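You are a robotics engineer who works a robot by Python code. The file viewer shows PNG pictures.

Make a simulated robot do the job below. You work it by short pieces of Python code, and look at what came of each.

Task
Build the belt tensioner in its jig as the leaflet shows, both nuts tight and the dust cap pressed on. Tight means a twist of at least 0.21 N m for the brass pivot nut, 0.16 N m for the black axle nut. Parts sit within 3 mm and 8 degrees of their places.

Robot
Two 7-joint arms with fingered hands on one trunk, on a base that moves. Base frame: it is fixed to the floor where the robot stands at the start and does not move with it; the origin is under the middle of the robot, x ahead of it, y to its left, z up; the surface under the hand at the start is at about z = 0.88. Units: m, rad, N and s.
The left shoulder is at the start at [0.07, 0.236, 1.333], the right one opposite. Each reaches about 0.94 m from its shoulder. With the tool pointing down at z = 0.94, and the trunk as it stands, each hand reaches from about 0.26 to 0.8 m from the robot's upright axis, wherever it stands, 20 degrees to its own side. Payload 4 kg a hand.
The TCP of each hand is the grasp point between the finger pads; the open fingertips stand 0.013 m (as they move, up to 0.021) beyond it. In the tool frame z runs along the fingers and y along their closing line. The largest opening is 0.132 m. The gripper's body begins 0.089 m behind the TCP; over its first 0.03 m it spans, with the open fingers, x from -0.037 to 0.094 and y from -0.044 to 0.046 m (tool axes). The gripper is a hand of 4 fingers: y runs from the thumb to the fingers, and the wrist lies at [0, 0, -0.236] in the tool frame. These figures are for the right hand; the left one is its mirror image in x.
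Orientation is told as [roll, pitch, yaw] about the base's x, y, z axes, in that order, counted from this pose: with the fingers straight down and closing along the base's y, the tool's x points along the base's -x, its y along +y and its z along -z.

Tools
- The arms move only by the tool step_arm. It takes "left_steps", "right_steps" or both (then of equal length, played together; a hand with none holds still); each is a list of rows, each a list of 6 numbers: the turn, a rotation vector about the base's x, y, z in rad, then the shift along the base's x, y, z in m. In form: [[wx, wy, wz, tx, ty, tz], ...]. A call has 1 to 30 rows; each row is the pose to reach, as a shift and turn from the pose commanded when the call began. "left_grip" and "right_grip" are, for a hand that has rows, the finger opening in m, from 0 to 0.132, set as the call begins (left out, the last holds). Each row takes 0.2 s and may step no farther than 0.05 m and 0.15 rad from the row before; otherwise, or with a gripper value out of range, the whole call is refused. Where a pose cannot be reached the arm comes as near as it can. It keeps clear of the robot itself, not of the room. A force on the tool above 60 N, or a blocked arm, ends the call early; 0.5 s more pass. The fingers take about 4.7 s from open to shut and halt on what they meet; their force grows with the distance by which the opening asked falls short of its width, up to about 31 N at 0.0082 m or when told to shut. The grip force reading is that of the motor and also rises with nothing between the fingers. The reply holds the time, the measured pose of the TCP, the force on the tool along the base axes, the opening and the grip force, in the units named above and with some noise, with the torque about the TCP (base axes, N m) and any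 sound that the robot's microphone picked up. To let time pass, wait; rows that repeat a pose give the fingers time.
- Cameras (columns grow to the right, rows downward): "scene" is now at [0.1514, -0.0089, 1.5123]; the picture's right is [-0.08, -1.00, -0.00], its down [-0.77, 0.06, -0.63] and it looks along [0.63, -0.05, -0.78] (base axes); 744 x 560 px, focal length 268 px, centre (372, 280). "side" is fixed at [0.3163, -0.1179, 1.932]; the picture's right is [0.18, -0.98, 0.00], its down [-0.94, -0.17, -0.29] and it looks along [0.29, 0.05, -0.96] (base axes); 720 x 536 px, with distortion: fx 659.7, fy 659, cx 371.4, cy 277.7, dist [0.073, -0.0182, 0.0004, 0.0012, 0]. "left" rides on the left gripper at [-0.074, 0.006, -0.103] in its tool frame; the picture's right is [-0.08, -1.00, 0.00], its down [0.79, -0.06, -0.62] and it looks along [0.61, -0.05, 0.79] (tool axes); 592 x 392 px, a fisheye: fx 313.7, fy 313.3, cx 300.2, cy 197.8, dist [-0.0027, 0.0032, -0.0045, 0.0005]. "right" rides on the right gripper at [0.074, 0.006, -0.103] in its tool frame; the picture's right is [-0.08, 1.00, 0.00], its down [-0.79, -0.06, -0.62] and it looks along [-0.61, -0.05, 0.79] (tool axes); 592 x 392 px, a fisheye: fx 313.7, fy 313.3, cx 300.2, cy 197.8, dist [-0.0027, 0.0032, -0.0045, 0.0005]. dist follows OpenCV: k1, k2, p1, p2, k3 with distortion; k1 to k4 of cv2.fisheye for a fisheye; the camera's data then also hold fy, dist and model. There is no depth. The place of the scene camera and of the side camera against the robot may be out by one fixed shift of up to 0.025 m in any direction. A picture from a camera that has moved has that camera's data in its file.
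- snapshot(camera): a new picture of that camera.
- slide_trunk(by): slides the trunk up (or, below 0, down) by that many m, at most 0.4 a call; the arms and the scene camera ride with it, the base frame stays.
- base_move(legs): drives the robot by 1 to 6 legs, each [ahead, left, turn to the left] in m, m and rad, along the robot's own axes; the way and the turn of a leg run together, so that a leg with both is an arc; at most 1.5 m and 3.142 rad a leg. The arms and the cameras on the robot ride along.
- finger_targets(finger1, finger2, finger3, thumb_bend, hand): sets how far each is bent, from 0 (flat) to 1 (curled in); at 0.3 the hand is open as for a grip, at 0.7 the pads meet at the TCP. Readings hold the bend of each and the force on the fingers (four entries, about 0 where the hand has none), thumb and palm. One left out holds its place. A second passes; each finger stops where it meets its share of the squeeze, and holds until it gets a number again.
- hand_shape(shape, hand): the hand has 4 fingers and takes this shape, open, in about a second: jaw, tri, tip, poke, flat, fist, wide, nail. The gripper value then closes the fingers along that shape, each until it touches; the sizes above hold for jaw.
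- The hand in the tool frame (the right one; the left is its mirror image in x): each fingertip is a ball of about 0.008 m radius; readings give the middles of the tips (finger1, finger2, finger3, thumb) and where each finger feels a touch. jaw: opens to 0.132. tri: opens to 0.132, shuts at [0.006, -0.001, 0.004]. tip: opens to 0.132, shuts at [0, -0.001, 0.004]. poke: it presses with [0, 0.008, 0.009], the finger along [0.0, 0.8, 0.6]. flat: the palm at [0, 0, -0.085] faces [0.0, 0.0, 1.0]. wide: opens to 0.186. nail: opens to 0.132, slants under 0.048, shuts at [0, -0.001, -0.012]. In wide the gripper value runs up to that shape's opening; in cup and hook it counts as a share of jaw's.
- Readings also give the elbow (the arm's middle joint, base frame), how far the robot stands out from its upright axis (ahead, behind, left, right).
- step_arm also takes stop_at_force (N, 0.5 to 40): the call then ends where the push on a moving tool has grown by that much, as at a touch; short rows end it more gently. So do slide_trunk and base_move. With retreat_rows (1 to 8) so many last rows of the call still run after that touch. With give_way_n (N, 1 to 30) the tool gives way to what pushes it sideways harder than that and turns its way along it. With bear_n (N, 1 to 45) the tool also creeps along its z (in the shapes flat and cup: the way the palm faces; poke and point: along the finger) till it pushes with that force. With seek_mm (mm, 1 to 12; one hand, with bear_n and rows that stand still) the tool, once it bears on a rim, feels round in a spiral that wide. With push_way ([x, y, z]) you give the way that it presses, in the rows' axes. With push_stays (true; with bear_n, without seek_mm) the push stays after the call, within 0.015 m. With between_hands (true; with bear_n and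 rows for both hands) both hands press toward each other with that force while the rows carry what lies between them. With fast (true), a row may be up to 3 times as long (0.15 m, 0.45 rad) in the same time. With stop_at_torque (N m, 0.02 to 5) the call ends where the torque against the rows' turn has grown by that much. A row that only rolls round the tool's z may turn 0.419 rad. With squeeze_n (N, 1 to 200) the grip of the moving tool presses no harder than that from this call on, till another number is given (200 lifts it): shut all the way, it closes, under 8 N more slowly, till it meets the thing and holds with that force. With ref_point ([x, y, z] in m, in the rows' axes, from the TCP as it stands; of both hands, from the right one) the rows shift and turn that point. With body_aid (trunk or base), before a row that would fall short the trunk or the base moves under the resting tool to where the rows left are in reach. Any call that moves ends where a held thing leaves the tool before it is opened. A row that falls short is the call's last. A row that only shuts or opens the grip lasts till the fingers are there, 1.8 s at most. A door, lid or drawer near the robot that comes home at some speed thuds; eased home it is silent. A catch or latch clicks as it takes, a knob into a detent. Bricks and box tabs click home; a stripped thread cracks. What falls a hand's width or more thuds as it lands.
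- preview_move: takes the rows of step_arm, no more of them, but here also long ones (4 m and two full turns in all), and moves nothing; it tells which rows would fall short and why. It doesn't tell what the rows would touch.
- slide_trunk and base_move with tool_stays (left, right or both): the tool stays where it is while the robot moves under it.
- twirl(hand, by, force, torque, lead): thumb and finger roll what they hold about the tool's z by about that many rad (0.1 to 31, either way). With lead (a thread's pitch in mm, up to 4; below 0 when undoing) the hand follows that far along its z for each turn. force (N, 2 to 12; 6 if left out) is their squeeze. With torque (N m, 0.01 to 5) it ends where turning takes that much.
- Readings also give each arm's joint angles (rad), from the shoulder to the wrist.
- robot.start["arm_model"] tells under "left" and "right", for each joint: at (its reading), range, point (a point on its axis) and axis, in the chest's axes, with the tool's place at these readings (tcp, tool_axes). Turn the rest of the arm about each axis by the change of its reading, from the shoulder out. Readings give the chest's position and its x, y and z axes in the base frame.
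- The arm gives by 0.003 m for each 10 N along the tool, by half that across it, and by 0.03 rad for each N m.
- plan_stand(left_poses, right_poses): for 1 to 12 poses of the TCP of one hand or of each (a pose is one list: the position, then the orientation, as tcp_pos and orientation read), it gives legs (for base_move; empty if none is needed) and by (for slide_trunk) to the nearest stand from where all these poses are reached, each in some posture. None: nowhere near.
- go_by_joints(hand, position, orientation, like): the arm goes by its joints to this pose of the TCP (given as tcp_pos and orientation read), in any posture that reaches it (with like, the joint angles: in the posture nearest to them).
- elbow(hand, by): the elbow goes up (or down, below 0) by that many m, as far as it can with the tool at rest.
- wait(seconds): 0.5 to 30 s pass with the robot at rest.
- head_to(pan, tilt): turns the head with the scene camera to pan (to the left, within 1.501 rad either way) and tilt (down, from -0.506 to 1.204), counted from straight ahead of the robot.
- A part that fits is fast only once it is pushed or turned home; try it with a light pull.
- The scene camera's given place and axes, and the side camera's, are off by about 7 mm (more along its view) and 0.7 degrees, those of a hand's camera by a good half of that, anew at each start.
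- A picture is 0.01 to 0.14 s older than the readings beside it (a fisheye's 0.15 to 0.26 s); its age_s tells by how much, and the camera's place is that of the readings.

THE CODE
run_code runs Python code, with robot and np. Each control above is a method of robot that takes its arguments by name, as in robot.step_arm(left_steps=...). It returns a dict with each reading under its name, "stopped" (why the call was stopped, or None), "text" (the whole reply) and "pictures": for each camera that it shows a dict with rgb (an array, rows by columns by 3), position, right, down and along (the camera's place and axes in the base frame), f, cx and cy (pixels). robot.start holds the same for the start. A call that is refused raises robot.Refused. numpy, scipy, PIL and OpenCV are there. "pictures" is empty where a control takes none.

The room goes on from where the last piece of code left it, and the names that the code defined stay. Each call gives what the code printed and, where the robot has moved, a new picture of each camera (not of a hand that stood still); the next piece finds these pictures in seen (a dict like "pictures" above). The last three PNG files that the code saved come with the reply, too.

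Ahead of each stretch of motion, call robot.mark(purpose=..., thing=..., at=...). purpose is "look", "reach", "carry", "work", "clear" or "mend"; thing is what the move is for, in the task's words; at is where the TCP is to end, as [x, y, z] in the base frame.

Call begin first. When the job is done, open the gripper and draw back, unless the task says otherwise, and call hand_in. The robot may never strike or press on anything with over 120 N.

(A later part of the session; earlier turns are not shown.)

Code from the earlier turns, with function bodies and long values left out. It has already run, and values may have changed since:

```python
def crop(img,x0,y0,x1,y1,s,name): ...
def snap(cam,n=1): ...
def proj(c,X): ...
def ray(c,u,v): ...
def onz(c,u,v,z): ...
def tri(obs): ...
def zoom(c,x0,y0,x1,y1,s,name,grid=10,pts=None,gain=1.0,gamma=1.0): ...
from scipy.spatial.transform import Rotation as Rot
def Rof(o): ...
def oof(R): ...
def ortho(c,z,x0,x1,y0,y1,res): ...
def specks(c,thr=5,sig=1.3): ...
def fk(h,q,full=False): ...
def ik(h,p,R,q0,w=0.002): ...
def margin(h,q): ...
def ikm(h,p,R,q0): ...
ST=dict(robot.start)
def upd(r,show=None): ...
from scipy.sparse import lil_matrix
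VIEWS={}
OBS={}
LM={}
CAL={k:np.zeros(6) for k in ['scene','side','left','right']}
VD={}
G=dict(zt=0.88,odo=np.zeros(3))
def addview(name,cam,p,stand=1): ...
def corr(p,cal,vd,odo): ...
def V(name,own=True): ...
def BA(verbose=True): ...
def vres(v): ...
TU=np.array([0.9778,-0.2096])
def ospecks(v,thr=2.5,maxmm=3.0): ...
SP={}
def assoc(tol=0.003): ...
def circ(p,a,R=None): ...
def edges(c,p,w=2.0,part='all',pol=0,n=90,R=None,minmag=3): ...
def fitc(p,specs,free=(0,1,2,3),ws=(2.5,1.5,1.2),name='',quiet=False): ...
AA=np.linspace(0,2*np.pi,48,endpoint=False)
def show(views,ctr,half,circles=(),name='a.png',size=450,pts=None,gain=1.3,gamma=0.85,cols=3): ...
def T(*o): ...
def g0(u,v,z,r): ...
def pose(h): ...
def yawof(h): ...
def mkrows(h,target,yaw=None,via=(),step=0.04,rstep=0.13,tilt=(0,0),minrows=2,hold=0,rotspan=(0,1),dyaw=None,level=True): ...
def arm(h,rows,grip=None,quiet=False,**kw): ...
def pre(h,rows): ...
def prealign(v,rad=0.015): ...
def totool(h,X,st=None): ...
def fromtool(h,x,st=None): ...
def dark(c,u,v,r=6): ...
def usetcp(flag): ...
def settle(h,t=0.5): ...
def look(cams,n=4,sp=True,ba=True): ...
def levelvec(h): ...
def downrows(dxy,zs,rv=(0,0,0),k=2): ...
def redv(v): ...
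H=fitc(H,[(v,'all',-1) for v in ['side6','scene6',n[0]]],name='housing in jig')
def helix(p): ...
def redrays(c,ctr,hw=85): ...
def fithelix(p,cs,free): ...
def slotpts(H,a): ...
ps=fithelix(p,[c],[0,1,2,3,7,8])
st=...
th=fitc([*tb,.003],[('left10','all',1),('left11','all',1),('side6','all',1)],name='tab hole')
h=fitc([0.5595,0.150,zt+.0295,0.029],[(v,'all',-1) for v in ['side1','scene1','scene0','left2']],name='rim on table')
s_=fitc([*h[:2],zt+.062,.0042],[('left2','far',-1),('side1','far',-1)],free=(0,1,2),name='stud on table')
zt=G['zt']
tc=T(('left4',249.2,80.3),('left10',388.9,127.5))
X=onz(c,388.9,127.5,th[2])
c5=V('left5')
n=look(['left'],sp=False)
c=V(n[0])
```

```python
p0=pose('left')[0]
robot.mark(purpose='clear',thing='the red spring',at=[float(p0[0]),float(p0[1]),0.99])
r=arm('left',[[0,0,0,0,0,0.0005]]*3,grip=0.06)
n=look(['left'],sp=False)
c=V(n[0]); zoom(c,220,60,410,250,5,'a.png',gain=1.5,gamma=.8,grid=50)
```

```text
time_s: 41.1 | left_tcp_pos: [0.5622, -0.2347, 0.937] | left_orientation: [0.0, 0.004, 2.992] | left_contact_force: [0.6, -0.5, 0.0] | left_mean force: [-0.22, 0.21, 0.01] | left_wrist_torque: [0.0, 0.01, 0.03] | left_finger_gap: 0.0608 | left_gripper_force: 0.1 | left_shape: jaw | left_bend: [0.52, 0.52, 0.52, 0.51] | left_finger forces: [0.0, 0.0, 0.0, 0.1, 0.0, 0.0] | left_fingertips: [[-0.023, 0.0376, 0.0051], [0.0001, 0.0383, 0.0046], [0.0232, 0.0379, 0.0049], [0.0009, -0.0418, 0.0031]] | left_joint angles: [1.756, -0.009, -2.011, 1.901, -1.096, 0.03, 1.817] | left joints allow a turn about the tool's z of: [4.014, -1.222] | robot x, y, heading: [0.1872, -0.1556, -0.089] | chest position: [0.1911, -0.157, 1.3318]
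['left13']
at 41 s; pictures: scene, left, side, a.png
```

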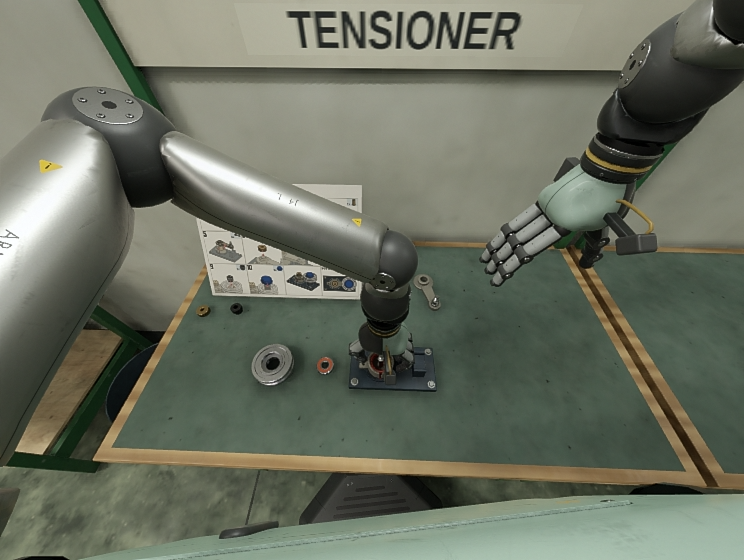

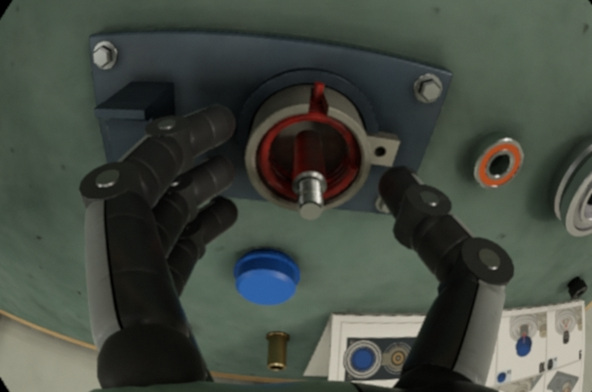

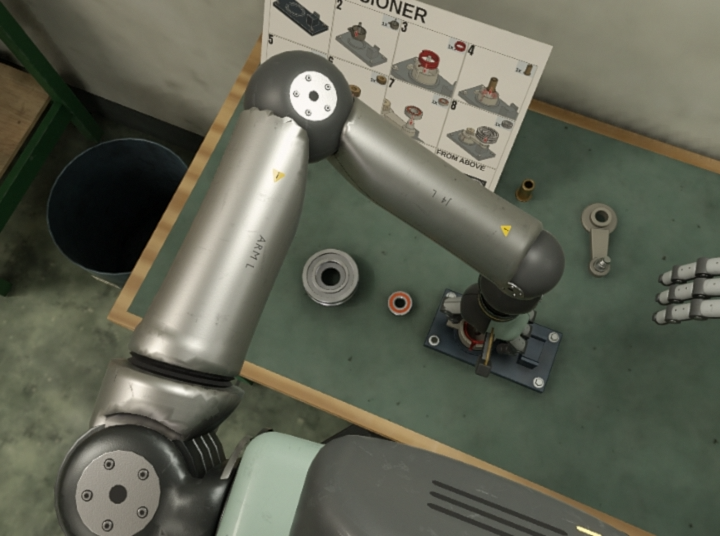

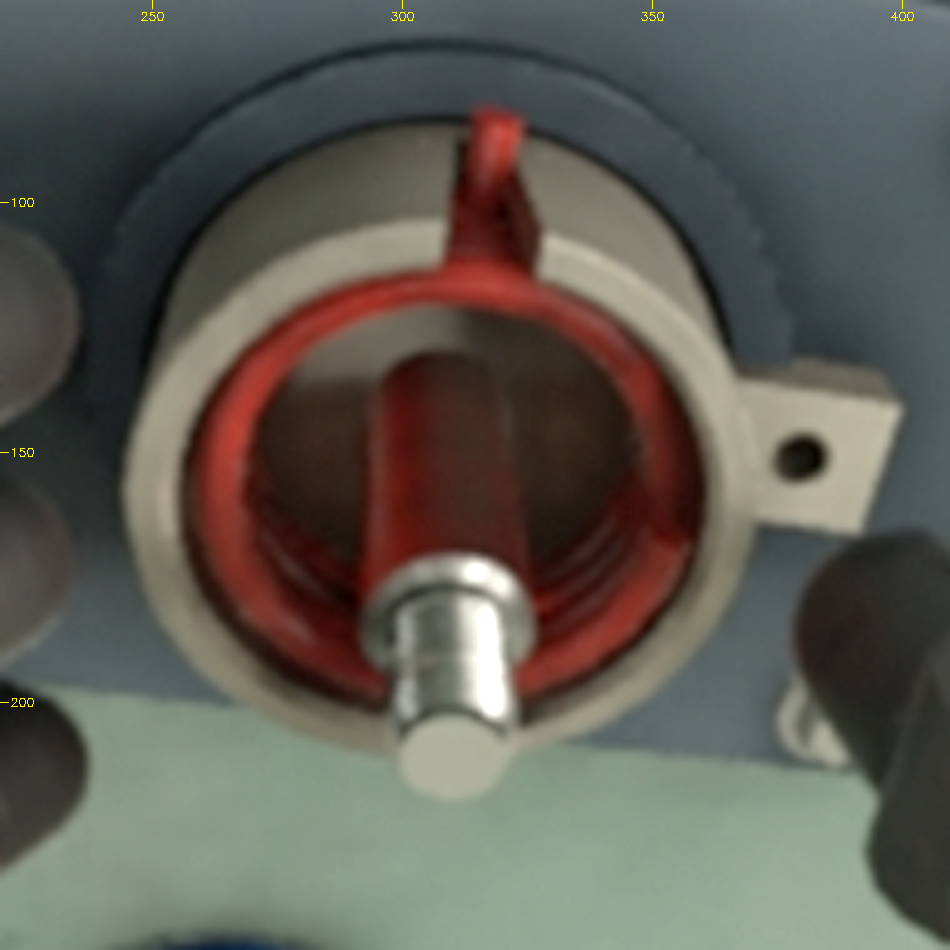

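```python
SP['left13']=ospecks('left13',maxmm=4); assoc(.003);BA(False);vres('left13'); zt=G['zt']
c=V('left13')
p=ps.copy(); p[2]=0.900;p[7:]=0
ps2=fithelix(p,[c],[0,1,2,3])
sh=fitc([*st[:2],st[2]-.017,.0065],[(c,'near',-1),('left10','near',-1)],free=(2,3),ws=(4,2),name='shoulder')
print('floor',[ (z,proj(c,[st[0]-.0065,st[1]+.001,z])[0].round(1)) for z in (0.897,0.899,0.901,0.903)])
zoom(V('side0'),130,185,290,345,6,'a.png',gain=1.8,gamma=.8)
zoom(V('scene0'),220,170,345,295,8,'b.png',gain=1.8,gamma=.8)
zoom(V('scene0'),475,130,665,295,6,'c.png',gain=1.8,gamma=.8)
```

```text
left13 4 rms 0.2 vd [-1.5 -0.4  0.4  0.3 -0.2  1. ]
helix [ 0.561  -0.2329  0.9     2.9181  0.0211  0.0047  0.002   0.      0.    ] deg 167.2 med 1.083
shoulder [ 0.5604 -0.2326  0.9385  0.0062] n [40, 39] med 0.34 inl 0.67
floor [(0.897, array([309.5, 125.6])), (0.899, array([309.6, 127.2])), (0.901, array([309.7, 129. ])), (0.903, array([309.8, 130.7]))]
at 41 s; pictures: a.png, b.png, c.png
```

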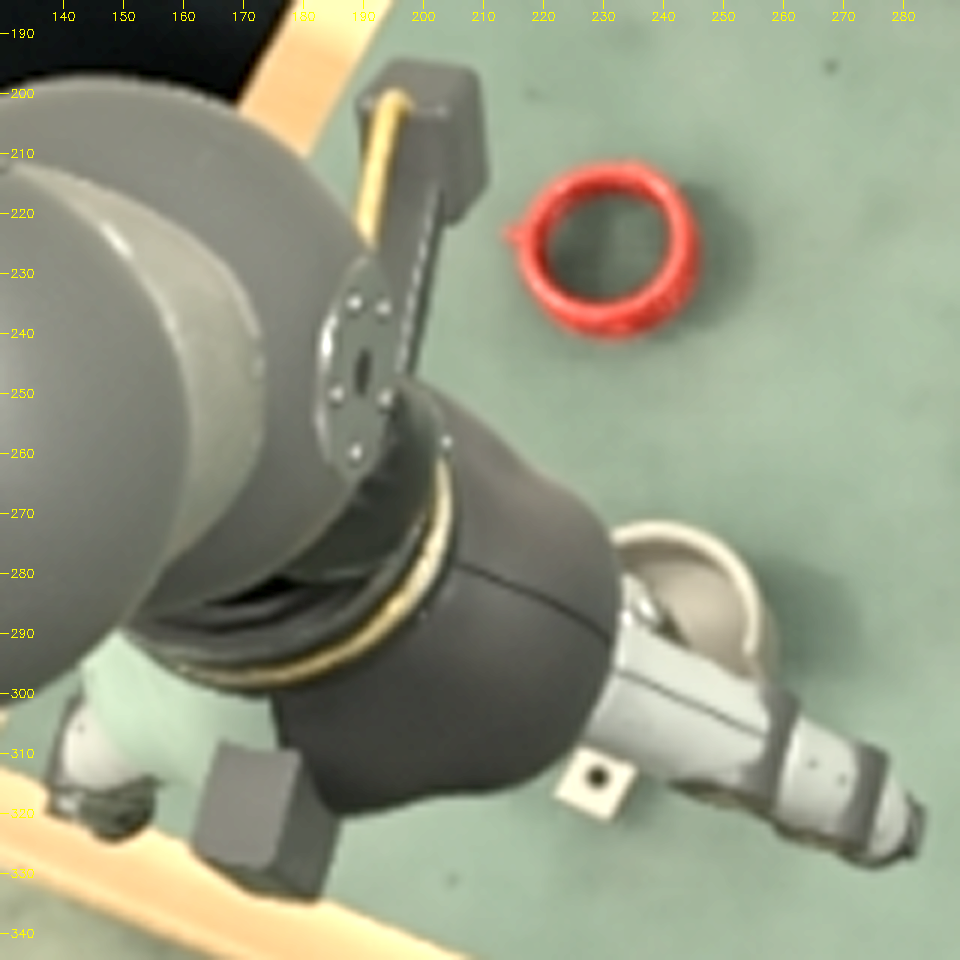

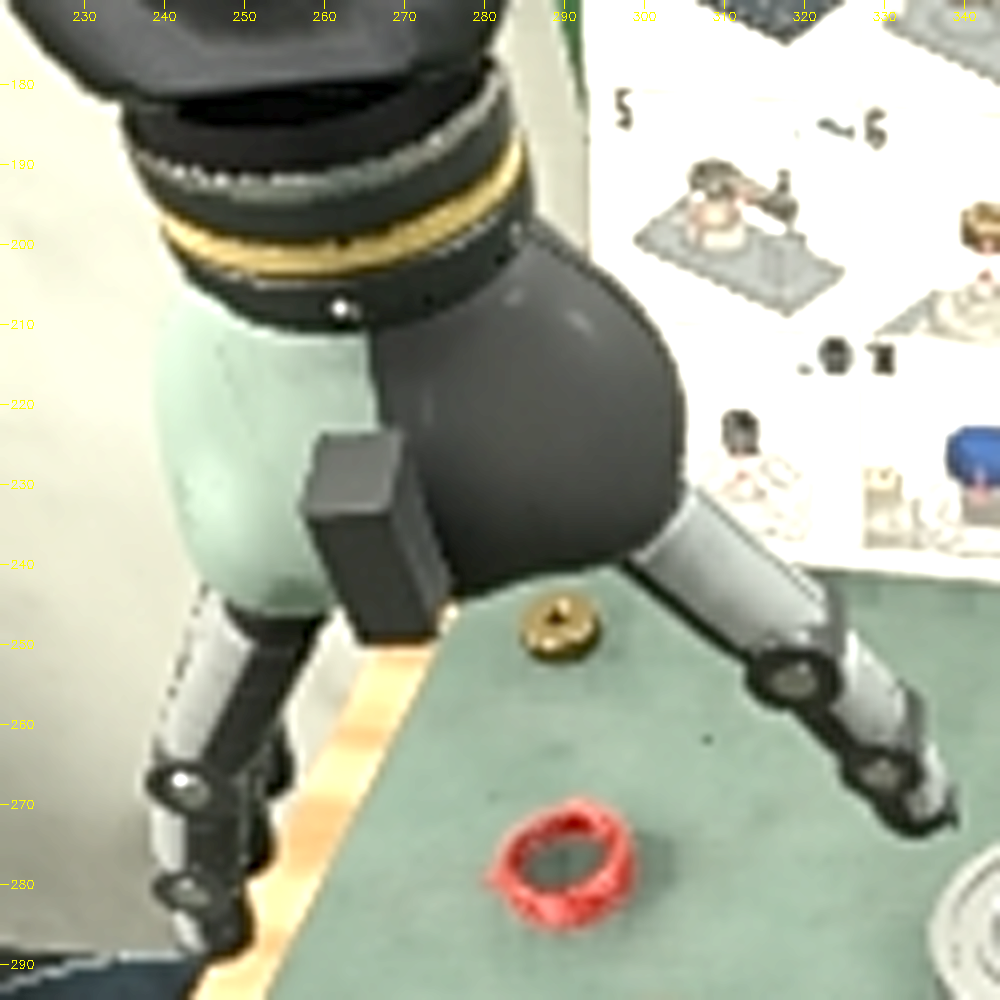

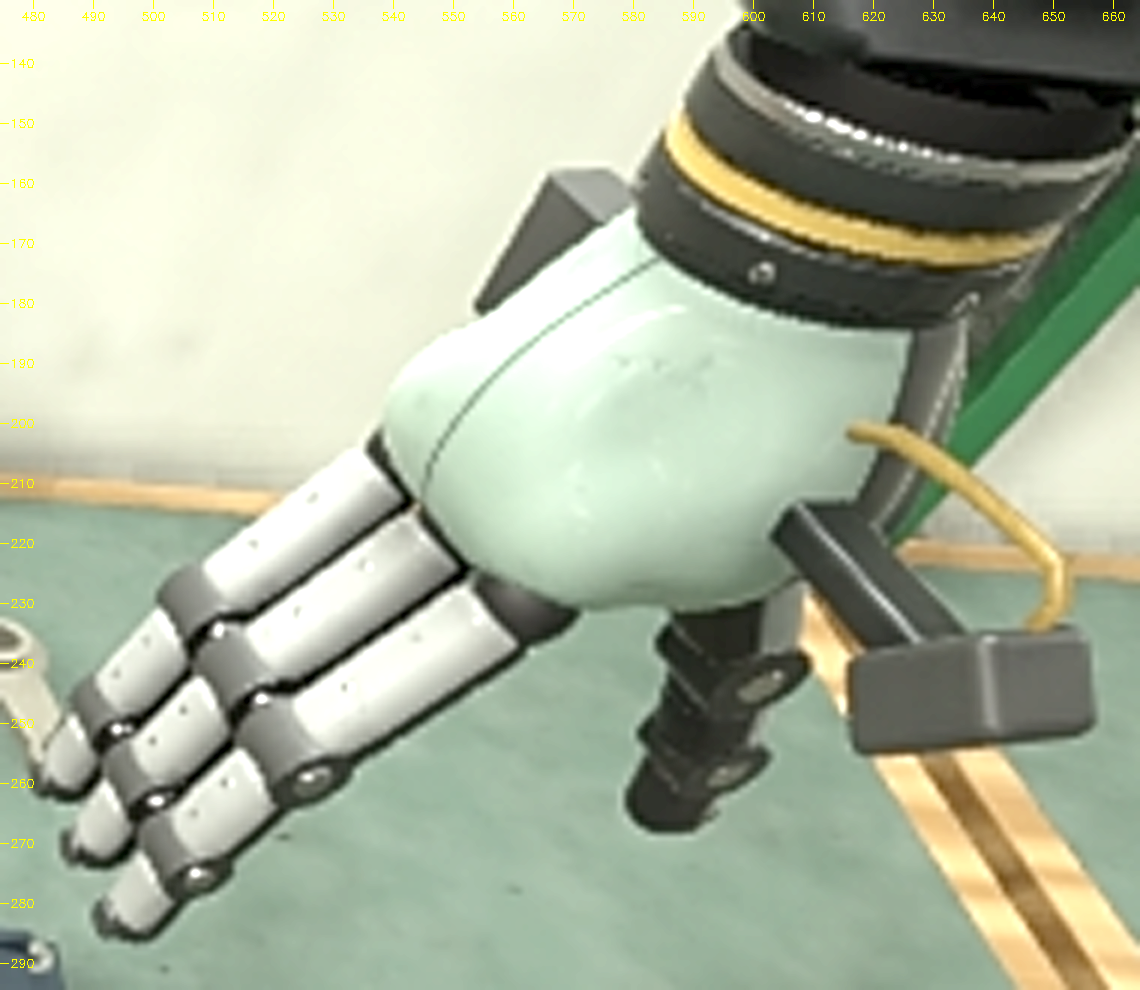

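```python
st0=VIEWS['left0']['st']
for a,b in [((161.5,325),(257.7,233.3)),((174.5,329),(267.8,233.2)),((182.5,334.5),(273.5,249.5)),((166,308.5),(259,224))]:
    print(totool('left',T(('side0',*a),('scene0',*b)),st0))
Lb=T(('scene0',420.5,248.5),('side0',483.2,216.8),('right0',347.5,236.3)); Lt=T(('scene0',433.5,146),('side0',552.5,46),('scene1',361.5,185.5)); Ll=T(('side0',255.5,131.5),('left6',553.5,153))
LEAF=np.array([Lb+(Lt-Lb)*s+(Ll-Lb)*t for s in np.linspace(0,1,80) for t in np.linspace(0,1,100)])
from scipy.spatial import cKDTree
LT=cKDTree(LEAF)
def boxp(lo,hi,n=7): return np.stack(np.meshgrid(*[np.linspace(a,b,n) for a,b in zip(lo,hi)]),-1).reshape(-1,3)
HANDP=np.vstack([boxp([-.04,-.046,-.138],[.04,.046,-.085]),boxp([-.033,0,-.085],[.033,.08,.013]),boxp([-.012,-.07,-.085],[.012,0,.013]),boxp([.04,-.005,-.125],[.095,.017,-.09]),boxp([-.058,-.01,-.135],[-.04,.012,-.09]),
   np.array([[.042*np.cos(a),.042*np.sin(a),z] for a in AA for z in np.arange(-.28,-.13,.01)])])
def leafclear(h,p,R):
    Q=HANDP*([1,1,1] if h=='right' else [-1,1,1]); return LT.query(Q@R.T+p)[0].min()
bt=T(('side1',528.2,184),('scene0',436.7,227.8),('right0',318,270.2))
bt=fitc([*bt,.007],[(v,'all',1) for v in ['side6','scene6','right0','right7']],name='bush bore')
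bo=fitc([*bt[:3],.0095],[(v,'far',0) for v in ['side6','right7','left10','left13']],free=(3,),ws=(1.5,1),name='bush outer')
bf=fitc([*bt[:2],zt+.001,.013],[(v,'near',0) for v in ['side6','right7']],free=(0,1,3),ws=(1.5,1),name='bush flange')
show(['side6','scene6','right7','right0','left10','left13'],[*bt[:2],.9],0.035,[bt,bo,bf],'a.png')
for y in range(0,181,15): print(y,round(leafclear('right',[*bt[:2],0.913],Rof([0,0,np.radians(y)])),4))
```

```text
tri [0.4212 0.1186 1.2714] [0.0007 0.0007]
[ 0.0518  0.0067 -0.1317]
tri [0.4194 0.1051 1.2721] [0.0004 0.0004]
[ 0.0537 -0.0069 -0.1324]
tri [0.42   0.106  1.2424] [0. 0.]
[ 0.053  -0.0059 -0.1027]
tri [0.438  0.1189 1.2728] [0.0002 0.0002]
[ 0.035   0.0069 -0.1331]
tri [ 0.7619 -0.2196  0.8806] [0.0005 0.0004 0.0005]
tri [ 0.9096 -0.2508  1.1424] [0.0012 0.0002 0.0009]
tri [0.8498 0.1931 0.8824] [0.0004 0.0004]
tri [ 0.8167 -0.2805  0.9165] [0.0005 0.0011 0.0007]
bush bore [ 0.8147 -0.2801  0.9184  0.0065] n [90, 90, 90, 90] med 0.16 inl 0.93
bush outer [ 0.8147 -0.2801  0.9184  0.0066] n [45, 45, 41, 30] med 0.14 inl 0.9
bush flange [ 0.8182 -0.2794  0.8799  0.0139] n [26, 44] med 0.36 inl 0.64
0 0.0011
15 0.0014
30 0.0015
45 0.0009
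60 0.0006
75 0.0013
90 0.0025
105 0.001
120 0.0012
135 0.0015
150 0.0015
165 0.0016
180 0.0011
at 41 s; pictures: a.png
```

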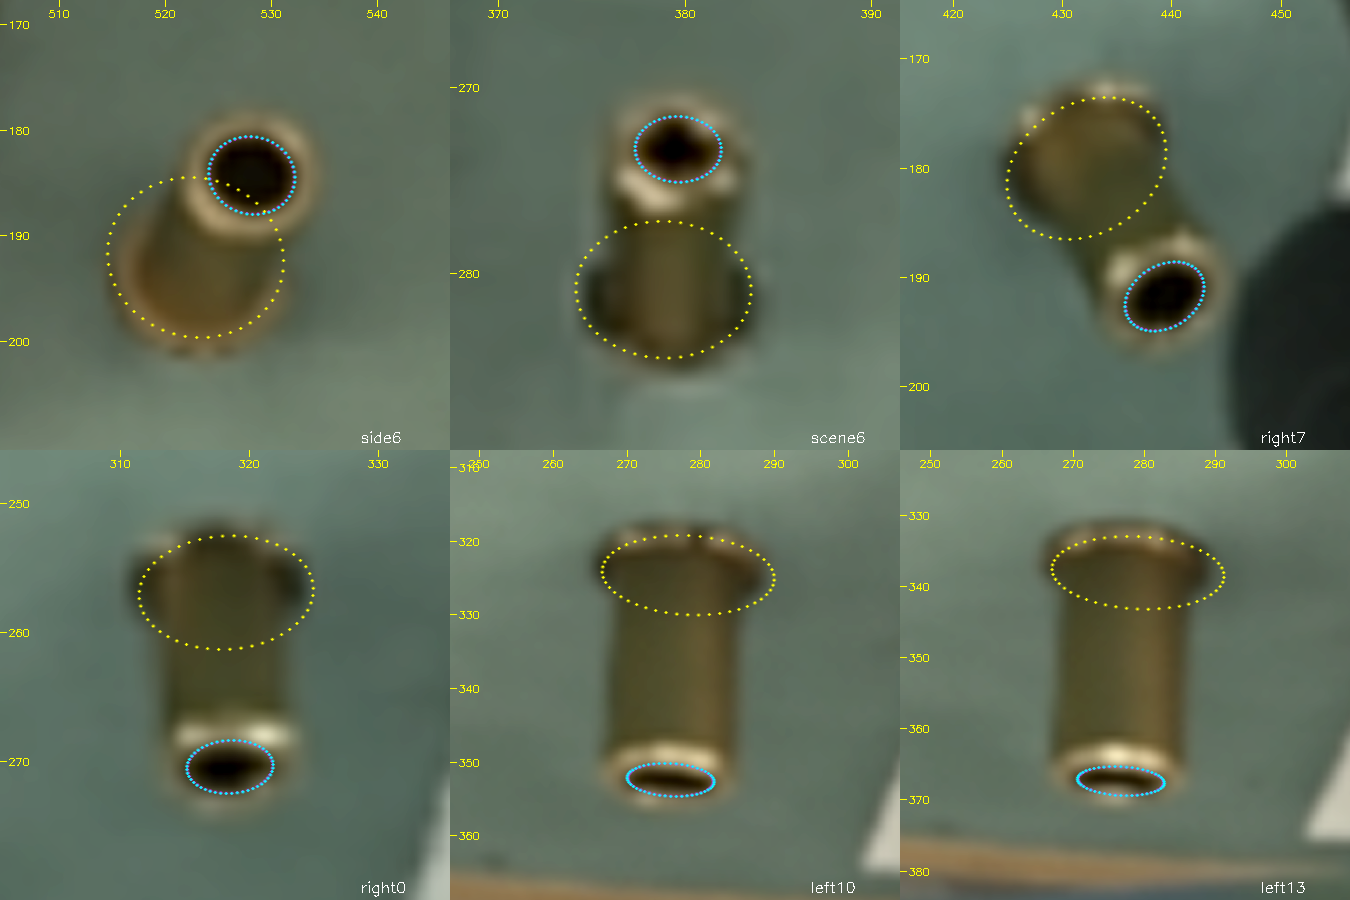

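```python
import inspect,types
# pin the table height to 0.880 (given, and borne out by the fingertips' touch on the rim)
BA=types.FunctionType(BA.__code__,globals(),'BA',BA.__defaults__)
_BA=BA
def BA(verbose=True):
    _BA(verbose); dz=0.880-G['zt']; G['zt']=0.880
    for l in LM: LM[l]=LM[l]+[0,0,dz]
    for k in CAL:
        CAL[k]=CAL[k].copy(); CAL[k][3:]+=VIEWS[k+'1']['R'].T@[0,0,dz]
BA(False); zt=G['zt']; vres('left10'); vres('side6'); vres('right7')
bt=fitc(bt+[0,0,.001,0],[(v,'all',1) for v in ['side6','scene6','right0','right7']],name='bush bore')
tu=np.r_[TU,0]
for tl in (10,14):
  for y in (78,85,92):
    Rr=Rot.from_rotvec(tu*np.radians(tl)).as_matrix()@Rof([0,0,np.radians(y)])
    print(tl,y,[round(leafclear('right',[*bt[:2],z],Rr),4) for z in (0.9165,0.95,0.98)],Rr[:,2])
tiltB=TU*np.radians(14)
rowsR=mkrows('right',[bt[0]-.002,bt[1]-.008,0.955],np.radians(80),via=[[0.77,-0.34,1.06]],tilt=tiltB)
pre('right',rowsR)
bn=fitc([0.7975,0.2045,0.893,0.015],[(v,'all',-1) for v in ['left6','left9','side1','scene1']],ws=(5,2.5,1.5),name='brass nut')
bnh=fitc([*bn[:3],0.0048],[(v,'all',1) for v in ['left6','left9','side1','scene1']],name='brass nut hole')
show(['left6','left9','side1'],bn,0.025,[bn,bnh,[*bn[:2],zt,bn[3]]],'a.png')
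for y in (100,130,150,170): print(y,[round(leafclear('left',[*bn[:2],z],Rof([0,0,np.radians(y)])),4) for z in (0.89,0.95,1.0)])
```

```text
left10 11 rms 0.12 vd [-0.  -0.5 -0.6 -0.8  0.4 -0.1]
side6 37 rms 0.09 vd [0. 0. 0. 0. 0. 0.]
right7 24 rms 0.12 vd [ 0.3 -0.1 -0.4 -0.1  0.1  0.2]
bush bore [ 0.8147 -0.2801  0.9194  0.0065] n [90, 90, 90, 90] med 0.17 inl 0.94
10 78 [np.float64(0.0075), np.float64(0.0136), np.float64(0.0138)] [ 0.0364  0.1698 -0.9848]
10 85 [np.float64(0.0111), np.float64(0.0171), np.float64(0.0151)] [ 0.0364  0.1698 -0.9848]
10 92 [np.float64(0.0167), np.float64(0.0149), np.float64(0.0148)] [ 0.0364  0.1698 -0.9848]
14 78 [np.float64(0.0142), np.float64(0.0132), np.float64(0.0135)] [ 0.0507  0.2366 -0.9703]
14 85 [np.float64(0.0168), np.float64(0.0167), np.float64(0.0143)] [ 0.0507  0.2366 -0.9703]
14 92 [np.float64(0.0214), np.float64(0.0181), np.float64(0.0142)] [ 0.0507  0.2366 -0.9703]
14 rows: right hand would fall short: row 9, 10, 11, 12, 13, 14 (row 9: joint 1, 2 at its end (1 is at the shoulder); short by 0.024 m and 0.087 rad; another posture of the arm reaches the last pose; with body_aid the robot looks for a place from which the rows are in reach)
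right fingertips at the last pose, as now bent (base frame): [[0.735, -0.294, 0.946], [0.739, -0.272, 0.951], [0.743, -0.25, 0.957], [0.886, -0.299, 0.953]]
brass nut [0.7967 0.2067 0.8932 0.0151] n [67, 65, 77, 66] med 0.23 inl 0.76
brass nut hole [0.7969 0.2065 0.8936 0.0049] n [90, 90, 90, 90] med 0.21 inl 0.89
100 [np.float64(0.0123), np.float64(0.0226), np.float64(0.0432)]
130 [np.float64(0.0292), np.float64(0.0522), np.float64(0.0728)]
150 [np.float64(0.024), np.float64(0.0475), np.float64(0.0725)]
170 [np.float64(0.0196), np.float64(0.0438), np.float64(0.0688)]
at 41 s; pictures: scene, side, a.png
```

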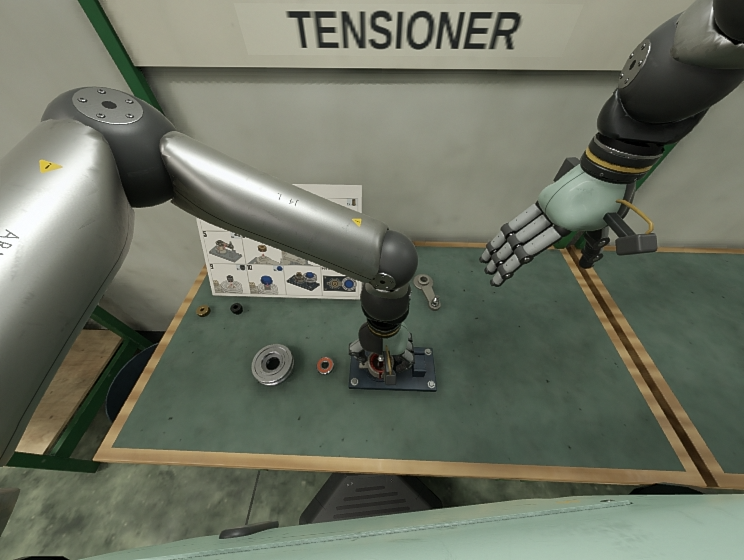

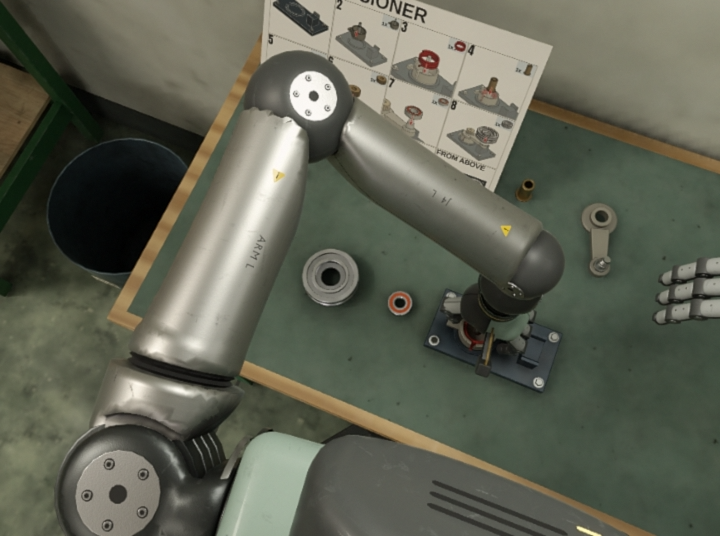

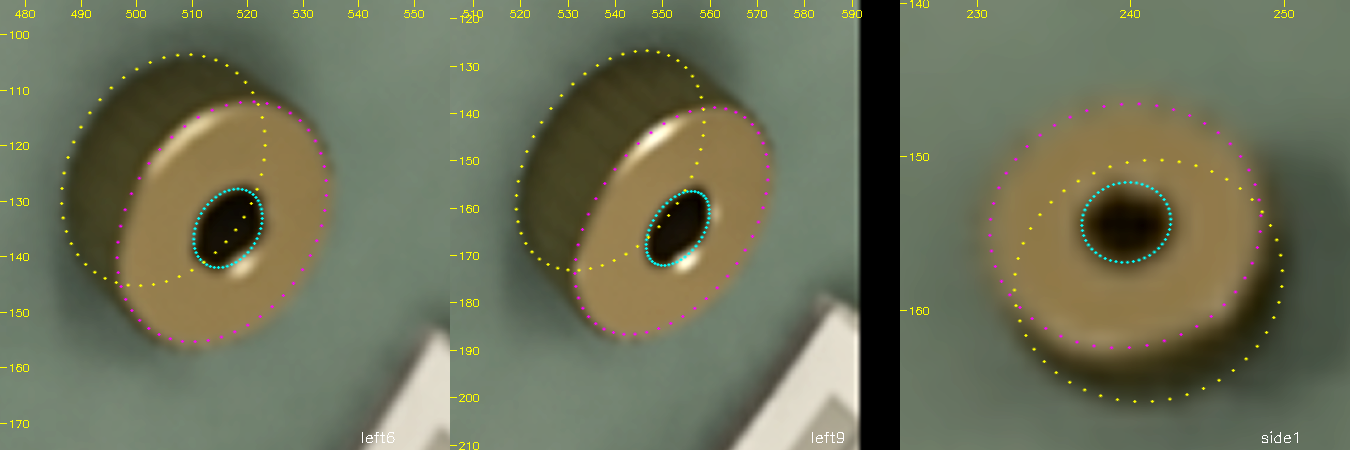

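```python
def chest(): return np.array(ST['chest position']),np.array(ST['chest axes']).T
def ikw(h,p,R,q0):
    cb,Rb=chest(); return ikm(h,Rb.T@(np.array(p)-cb),Rb.T@R,np.array(q0))
ywB=np.radians(88); tiltB=np.radians(12)*np.array([np.sin(ywB),-np.cos(ywB)])
RB=Rot.from_rotvec([*tiltB,0]).as_matrix()@Rof([0,0,ywB]); print(RB,oof(RB))
q0=np.array(ST['right_joint angles']); cb,Rb=chest()
for P1 in ([0.78,-0.35,1.06],[0.72,-0.40,1.10]):
    q1,e=ikw('right',P1,RB,[1.8,0.4,-2.1,1.4,-1.1,0.4,-0.5]); print(q1,e)
    for s in np.linspace(0,1,11):
        p,R_,pts=fk('right',q0+(q1-q0)*s,True); p=Rb@p+cb; print(round(s,1),p.round(3),(Rb@R_)[:,2].round(2),round(leafclear('right',p,Rb@R_),3),(Rb@pts[3]+cb).round(2))
print(ikw('right',[*bt[:2],.917],RB,q1),ikw('right',[*H[:2],.94],RB,q1))
print([round(leafclear('right',np.array([*bt[:2],.917])-RB[:,2]*s,RB),4) for s in (0,.03,.06,.1)])
```

```text
[[-0.0341 -0.9994  0.0073]
 [-0.9776  0.0349  0.2078]
 [-0.2079  0.     -0.9781]] [ 0.     -0.2094  1.5359]
[ 1.9411  0.4687 -2.1023  1.4538 -1.0677  0.4908 -0.5914] 7.192389067662991e-07
0.0 [ 0.553 -0.469  1.205] [ 0.  0. -1.] 0.336 [ 0.31 -0.63  1.58]
0.1 [ 0.568 -0.527  1.216] [ 0.12  0.16 -0.98] 0.361 [ 0.25 -0.68  1.54]
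0.2 [ 0.578 -0.564  1.205] [ 0.22  0.32 -0.92] 0.382 [ 0.21 -0.71  1.48]
0.3 [ 0.593 -0.573  1.175] [ 0.29  0.47 -0.83] 0.379 [ 0.21 -0.74  1.41]
0.4 [ 0.618 -0.551  1.139] [ 0.3   0.61 -0.73] 0.348 [ 0.23 -0.74  1.35]
0.5 [ 0.649 -0.5    1.107] [ 0.25  0.71 -0.66] 0.297 [ 0.28 -0.74  1.3 ]
0.6 [ 0.678 -0.435  1.083] [ 0.15  0.77 -0.62] 0.235 [ 0.34 -0.73  1.28]
0.7 [ 0.699 -0.371  1.065] [ 0.04  0.75 -0.66] 0.17 [ 0.41 -0.7   1.28]
0.8 [ 0.716 -0.327  1.051] [-0.05  0.66 -0.75] 0.116 [ 0.47 -0.66  1.31]
0.9 [ 0.74  -0.319  1.044] [-0.07  0.47 -0.88] 0.087 [ 0.51 -0.61  1.37]
1.0 [ 0.78 -0.35  1.06] [ 0.01  0.21 -0.98] 0.098 [ 0.53 -0.56  1.43]
[ 2.124   0.671  -2.174   1.7275 -1.0792  0.5004 -0.5587] 4.250710387220571e-06
0.0 [ 0.553 -0.469  1.205] [ 0.  0. -1.] 0.336 [ 0.31 -0.63  1.58]
0.1 [ 0.56  -0.525  1.217] [ 0.11  0.13 -0.98] 0.366 [ 0.25 -0.67  1.54]
0.2 [ 0.563 -0.559  1.208] [ 0.21  0.28 -0.94] 0.388 [ 0.21 -0.71  1.49]
0.3 [ 0.573 -0.565  1.185] [ 0.27  0.43 -0.86] 0.388 [ 0.19 -0.73  1.43]
0.4 [ 0.593 -0.543  1.157] [ 0.28  0.57 -0.77] 0.364 [ 0.21 -0.74  1.37]
0.5 [ 0.619 -0.498  1.133] [ 0.24  0.67 -0.7 ] 0.326 [ 0.25 -0.75  1.33]
0.6 [ 0.642 -0.442  1.117] [ 0.16  0.73 -0.67] 0.271 [ 0.31 -0.74  1.31]
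0.7 [ 0.659 -0.389  1.104] [ 0.05  0.71 -0.7 ] 0.217 [ 0.37 -0.72  1.31]
0.8 [ 0.673 -0.357  1.093] [-0.02  0.62 -0.78] 0.171 [ 0.42 -0.69  1.35]
0.9 [ 0.691 -0.359  1.087] [-0.05  0.45 -0.89] 0.151 [ 0.46 -0.66  1.4 ]
1.0 [ 0.72 -0.4   1.1 ] [ 0.01  0.21 -0.98] 0.167 [ 0.47 -0.61  1.47]
(array([ 1.6494,  0.2043, -2.1671,  1.1285, -0.8825,  0.4282, -0.5778]), np.float64(7.379670359141166e-06)) (array([ 1.7257,  0.4562, -2.0629,  2.1629, -0.9302, -0.1147, -0.0011]), np.float64(2.5397035267898974e-05))
[np.float64(0.0134), np.float64(0.0245), np.float64(0.0272), np.float64(0.036)]
at 41 s; pictures: none, as the robot has not moved
```

```python
p0=pose('left')[0]; tgt=np.array([0.797,0.2066,0.98])
rows=mkrows('left',tgt,np.radians(135),via=[[p0[0],p0[1],0.98],[p0[0],p0[1]+.005,1.025],[tgt[0]-.03,tgt[1]-.02,1.02]],rotspan=(0.12,0.9))
print(min(leafclear('left',p0+r_[3:],Rot.from_rotvec(r_[:3]).as_matrix()@pose('left')[1]) for r_ in rows))
robot.mark(purpose='reach',thing='the brass pivot nut',at=[float(a) for a in tgt])
r=arm('left',rows)
robot.mark(purpose='reach',thing='the brass bush',at=[0.8147,-0.2801,0.917])
r=upd(robot.hand_shape(shape='tip',hand='right'),'right')
r=upd(robot.go_by_joints(hand='right',position=[0.765,-0.365,1.07],orientation=[float(a) for a in oof(RB)],like=[1.97,0.52,-2.12,1.52,-1.07,0.49,-0.58]),'right')
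n=look(['right','left','side','scene'])
```

```text
0.06550230038083925
time_s: 45.8 | left_tcp_pos: [0.7964, 0.2072, 0.9818] | left_orientation: [0.001, 0.003, 2.362] | left_contact_force: [-0.2, -0.3, 0.3] | left_wrist_torque: [0.01, 0.03, 0.0] | left_finger_gap: 0.0605 | left_gripper_force: 0.0 | left_shape: jaw | left_bend: [0.52, 0.52, 0.52, 0.52] | left_finger forces: [0.1, 0.0, 0.0, 0.1, 0.1, 0.0] | left_fingertips: [[-0.023, 0.0376, 0.0051], [0.0001, 0.0383, 0.0046], [0.0232, 0.0379, 0.0049], [0.0001, -0.0404, 0.0031]] | left_joint angles: [1.883, 0.869, -2.218, 1.433, -1.189, 0.251, -0.143] | left joints allow a turn about the tool's z of: [2.967, -3.142] | robot x, y, heading: [0.1872, -0.1556, -0.089] | chest position: [0.1921, -0.1546, 1.3314]
time_s: 46.7 | right_tcp_pos: [0.5568, -0.4677, 1.2038] | right_orientation: [0.0, 0.001, -0.088] | right_contact_force: [-0.4, -0.5, -0.1] | right_wrist_torque: [0.03, -0.01, 0.02] | right_finger_gap: 0.1322 | right_gripper_force: 0.2 | right_shape: tip | right_bend: [0.04, 0.3, 0.04, 0.25] | right_finger forces: [0.1, 0.0, 0.0, 0.0, 0.0, 0.1] | right_fingertips: [[0.0229, 0.0995, -0.01], [0.0002, 0.0738, 0.0052], [-0.023, 0.1, -0.01], [0.0001, -0.0759, 0.0044]] | right_joint angles: [-0.264, 2.374, 0.578, 2.276, -1.122, 0.674, 1.213] | robot x, y, heading: [0.1872, -0.1556, -0.089] | chest position: [0.1922, -0.1546, 1.3314]
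time_s: 52.7 | right_tcp_pos: [0.767, -0.3649, 1.0681] | right_orientation: [-0.001, -0.212, 1.533] | right_contact_force: [0.5, 0.3, -0.1] | right_wrist_torque: [0.0, 0.0, 0.0] | right_finger_gap: 0.1321 | right_gripper_force: 0.0 | right_shape: tip | right_bend: [0.0, 0.3, 0.0, 0.3] | right_finger forces: [0.0, 0.0, 0.1, 0.0, 0.0, 0.0] | right_fingertips: [[0.0228, 0.1025, -0.012], [0.0002, 0.0738, 0.0052], [-0.0228, 0.1029, -0.0118], [0.0001, -0.0759, 0.0044]] | right_joint angles: [1.97, 0.553, -2.075, 1.548, -1.103, 0.466, -0.592] | robot x, y, heading: [0.1872, -0.1556, -0.089] | chest position: [0.1937, -0.1534, 1.3301]
chi2 306 dof 985 zt 0.8774 +- 0.0016 odo [-0.0011  0.0002  0.0005] nl 77
  scene [-6.2  4.5  4.6 -3.1  9.9  7.4] +- [1.  0.9 0.8 0.5 1.2 1.3]
  side [-2.1 -5.2 -2.2 -3.4  5.8 18.2] +- [1.1 0.9 0.6 1.  1.3 1.7]
  left [-1.5  1.7 -1.  -2.1 -1.9 -1.8] +- [0.5 0.6 0.6 0.2 1.  1.3]
  right [-2.3 -4.   2.4 -0.8  3.4  5.1] +- [0.9 0.9 0.9 0.4 1.2 1.3]
right14 6 rms 0.48 vd [ 0.6  0.2  1.  -0.2  0.3  0.4]
left14 9 rms 0.14 vd [ 0.7 -0.9  1.1  0.6  0.2 -0.3]
side14 41 rms 0.1 vd [0. 0. 0. 0. 0. 0.]
scene14 48 rms 0.14 vd [-0.1  0.4  0.1  0.   0.1 -0. ]
at 53 s; pictures: scene, right, left, side
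```

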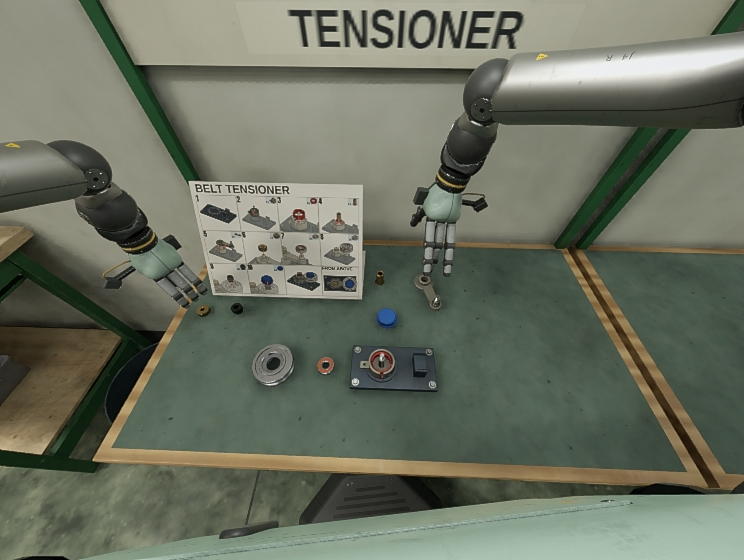

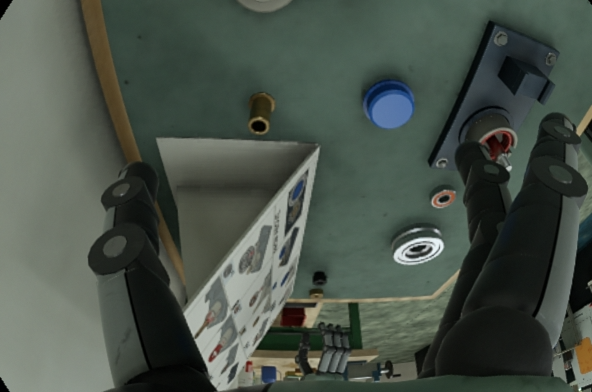

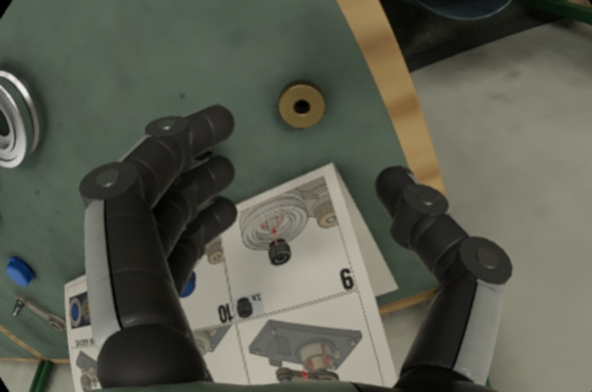

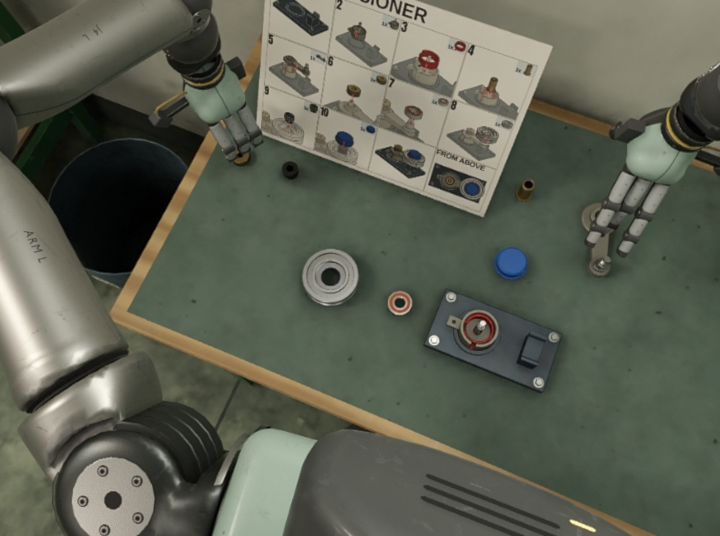

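```python
from scipy.optimize._numdiff import approx_derivative,group_columns
def BA(verbose=True):
    vs=[v for v in VIEWS if OBS[v]]; cams=list(CAL)
    ls=[l for l in LM if sum(l in OBS[v] for v in vs)>=2]; li={l:i for i,l in enumerate(ls)}
    flat=np.array([l.startswith('s_') for l in ls])
    x0=np.r_[np.concatenate([CAL[c] for c in cams]),G['zt'],G['odo'],np.concatenate([VD[v] for v in vs]),np.concatenate([LM[l] for l in ls])]
    ov=28; ol=ov+6*len(vs)
    ob={v:([li[l] for l in OBS[v] if l in li],np.array([OBS[v][l] for l in OBS[v] if l in li]).reshape(-1,3)) for v in vs}
    def f(x):
        L=x[ol:].reshape(-1,3); out=[]
        for i,v in enumerate(vs):
            p=VIEWS[v]; ci=cams.index(p['cam']); vd=x[ov+6*i:ov+6*i+6]
            c=corr(p,x[6*ci:6*ci+6],vd,x[25:28]); idx,uv=ob[v]
            e=((proj(c,L[idx])-uv[:,:2])/uv[:,2:3]).ravel()*1.5 if idx else np.zeros(0)
            out+=[np.sign(e)*np.sqrt(2*np.log1p(e*e/2)),vd/np.array([.0011]*3+[.0006]*3)]
        for i,c in enumerate(cams): out.append(x[6*i:6*i+6]/(np.array([.005]*3+[.003]*3) if c in('left','right') else np.array([.01]*3+[.015]*3)))
        out+=[[(x[24]-.88)/.0002],x[25:28]/.002,(L[flat,2]-x[24])/1e-5]
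        return np.concatenate(out)
    n=len(f(x0)); Sp=lil_matrix((n,len(x0)),dtype=int); r=0
    for i,v in enumerate(vs):
        ci=cams.index(VIEWS[v]['cam'])
        for j in ob[v][0]:
            Sp[r:r+2,6*ci:6*ci+6]=1;Sp[r:r+2,25:28]=1;Sp[r:r+2,ov+6*i:ov+6*i+6]=1;Sp[r:r+2,ol+3*j:ol+3*j+3]=1;r+=2
        for j in range(6): Sp[r,ov+6*i+j]=1;r+=1
    for j in range(28): Sp[r,j]=1;r+=1
    for j in np.nonzero(flat)[0]: Sp[r,24]=1;Sp[r,ol+3*j+2]=1;r+=1
    grp=group_columns(Sp); x=x0.copy(); lam=1e-9
    for it in range(40):
        e=f(x); J=approx_derivative(f,x,method='2-point',abs_step=1e-7,sparsity=(Sp,grp)); H_=(J.T@J).toarray(); g=J.T@e
        while True:
            dx=-np.linalg.solve(H_+lam*np.diag(np.diag(H_))+1e-3*np.eye(len(x)),g); e2=f(x+dx)
            if e2@e2<=e@e or lam>1e3: break
            lam*=30
        x=x+dx; lam=max(lam/30,1e-12)
        if e@e-e2@e2<0.01: break
    for i,c in enumerate(cams): CAL[c]=x[6*i:6*i+6]
    G['zt']=x[24];G['odo']=x[25:28]
    for i,v in enumerate(vs): VD[v]=x[ov+6*i:ov+6*i+6]
    for l in ls: LM[l]=x[ol+3*li[l]:ol+3*li[l]+3]
    if verbose: print('chi2',round(e2@e2),'dof',n-len(x),'zt',round(x[24],4),'L',(CAL['left']*1000).round(1),'R',(CAL['right']*1000).round(1))
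prealign('right14'); assoc(.003); BA(); vres('right14'); zt=G['zt']
bt=fitc(bt,[(v,'all',1) for v in ['side6','scene6','right0','right7','right14']],name='bush bore')
Gp=np.array([*bt[:2],bt[2]-0.007]); tcpG=Gp-RB@[0,-0.001,0.0045]
tgt=tcpG-RB[:,2]*0.035
rows=mkrows('right',tgt,ywB,via=[tcpG-RB[:,2]*0.10],tilt=tiltB,step=0.03)
p0,Rc=pose('right'); print(min(leafclear('right',p0+r_[3:],Rot.from_rotvec(r_[:3]).as_matrix()@Rc) for r_ in rows),tcpG)
r=arm('right',rows,grip=0.042); settle('right')
n=look(['right'])
c=V(n[0]); b2=fitc(bt,[(c,'all',1)],free=(0,1,3),ws=(5,2,1.5),name='bore here')
show([c],[*bt[:2],.9],0.04,[bt,[*bt[:3],.01],[*bt[:2],zt,.0135]],'a.png',size=800)
```

```text
right14 shift [-0.0001  0.0009  0.    ] votes 10 of 12
chi2 427 dof 993 zt 0.88 L [-1.5  1.7 -1.  -2.1 -0.2 -3.7] R [-2.6 -3.6  2.6 -1.   4.9  3.1]
right14 10 rms 0.22 vd [ 0.7  0.3  1.1 -0.2  0.6  0.7]
bush bore [ 0.815  -0.2801  0.9192  0.0067] n [90, 90, 90, 90, 90] med 0.16 inl 0.89
0.02549284027101432 [ 0.814  -0.281   0.9166]
time_s: 55.5 | right_tcp_pos: [0.8106, -0.2894, 0.9531] | right_orientation: [-0.001, -0.212, 1.533] | right_contact_force: [0.1, -0.1, 0.0] | right_wrist_torque: [0.04, 0.0, 0.0] | right_finger_gap: 0.0426 | right_gripper_force: 0.1 | right_shape: tip | right_bend: [0.02, 0.58, 0.02, 0.57] | right_finger forces: [0.0, 0.1, 0.1, 0.0, 0.0, 0.0] | right_fingertips: [[0.0237, 0.101, -0.0105], [0.0005, 0.03, 0.0051], [-0.0233, 0.1013, -0.0111], [-0.0004, -0.0308, 0.003]] | right_joint angles: [1.707, 0.286, -2.091, 1.232, -0.967, 0.398, -0.59] | right joints allow a turn about the tool's z of: [3.84, -2.618] | robot x, y, heading: [0.1872, -0.1556, -0.089] | chest position: [0.1939, -0.1529, 1.3301]
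settle [0.8106, -0.2894, 0.9531] [0.8106, -0.2894, 0.9531] [-0.001, -0.212, 1.533] [-0.001, -0.212, 1.533] F [-0.03, -0.07, 0.08] [0.3, 0.7, 0.7]
chi2 433 dof 999 zt 0.88 L [-1.5  1.6 -0.9 -2.1 -0.2 -3.7] R [-3.2 -3.5  2.6 -1.2  4.4  3.3]
right15 3 rms 0.09 vd [ 0.6 -0.7  0.3  0.5 -0.2 -0.8]
bore here [ 0.8148 -0.2799  0.9192  0.0073] n [90] med 0.19 inl 0.92
at 56 s; pictures: scene, right, side, a.png
```

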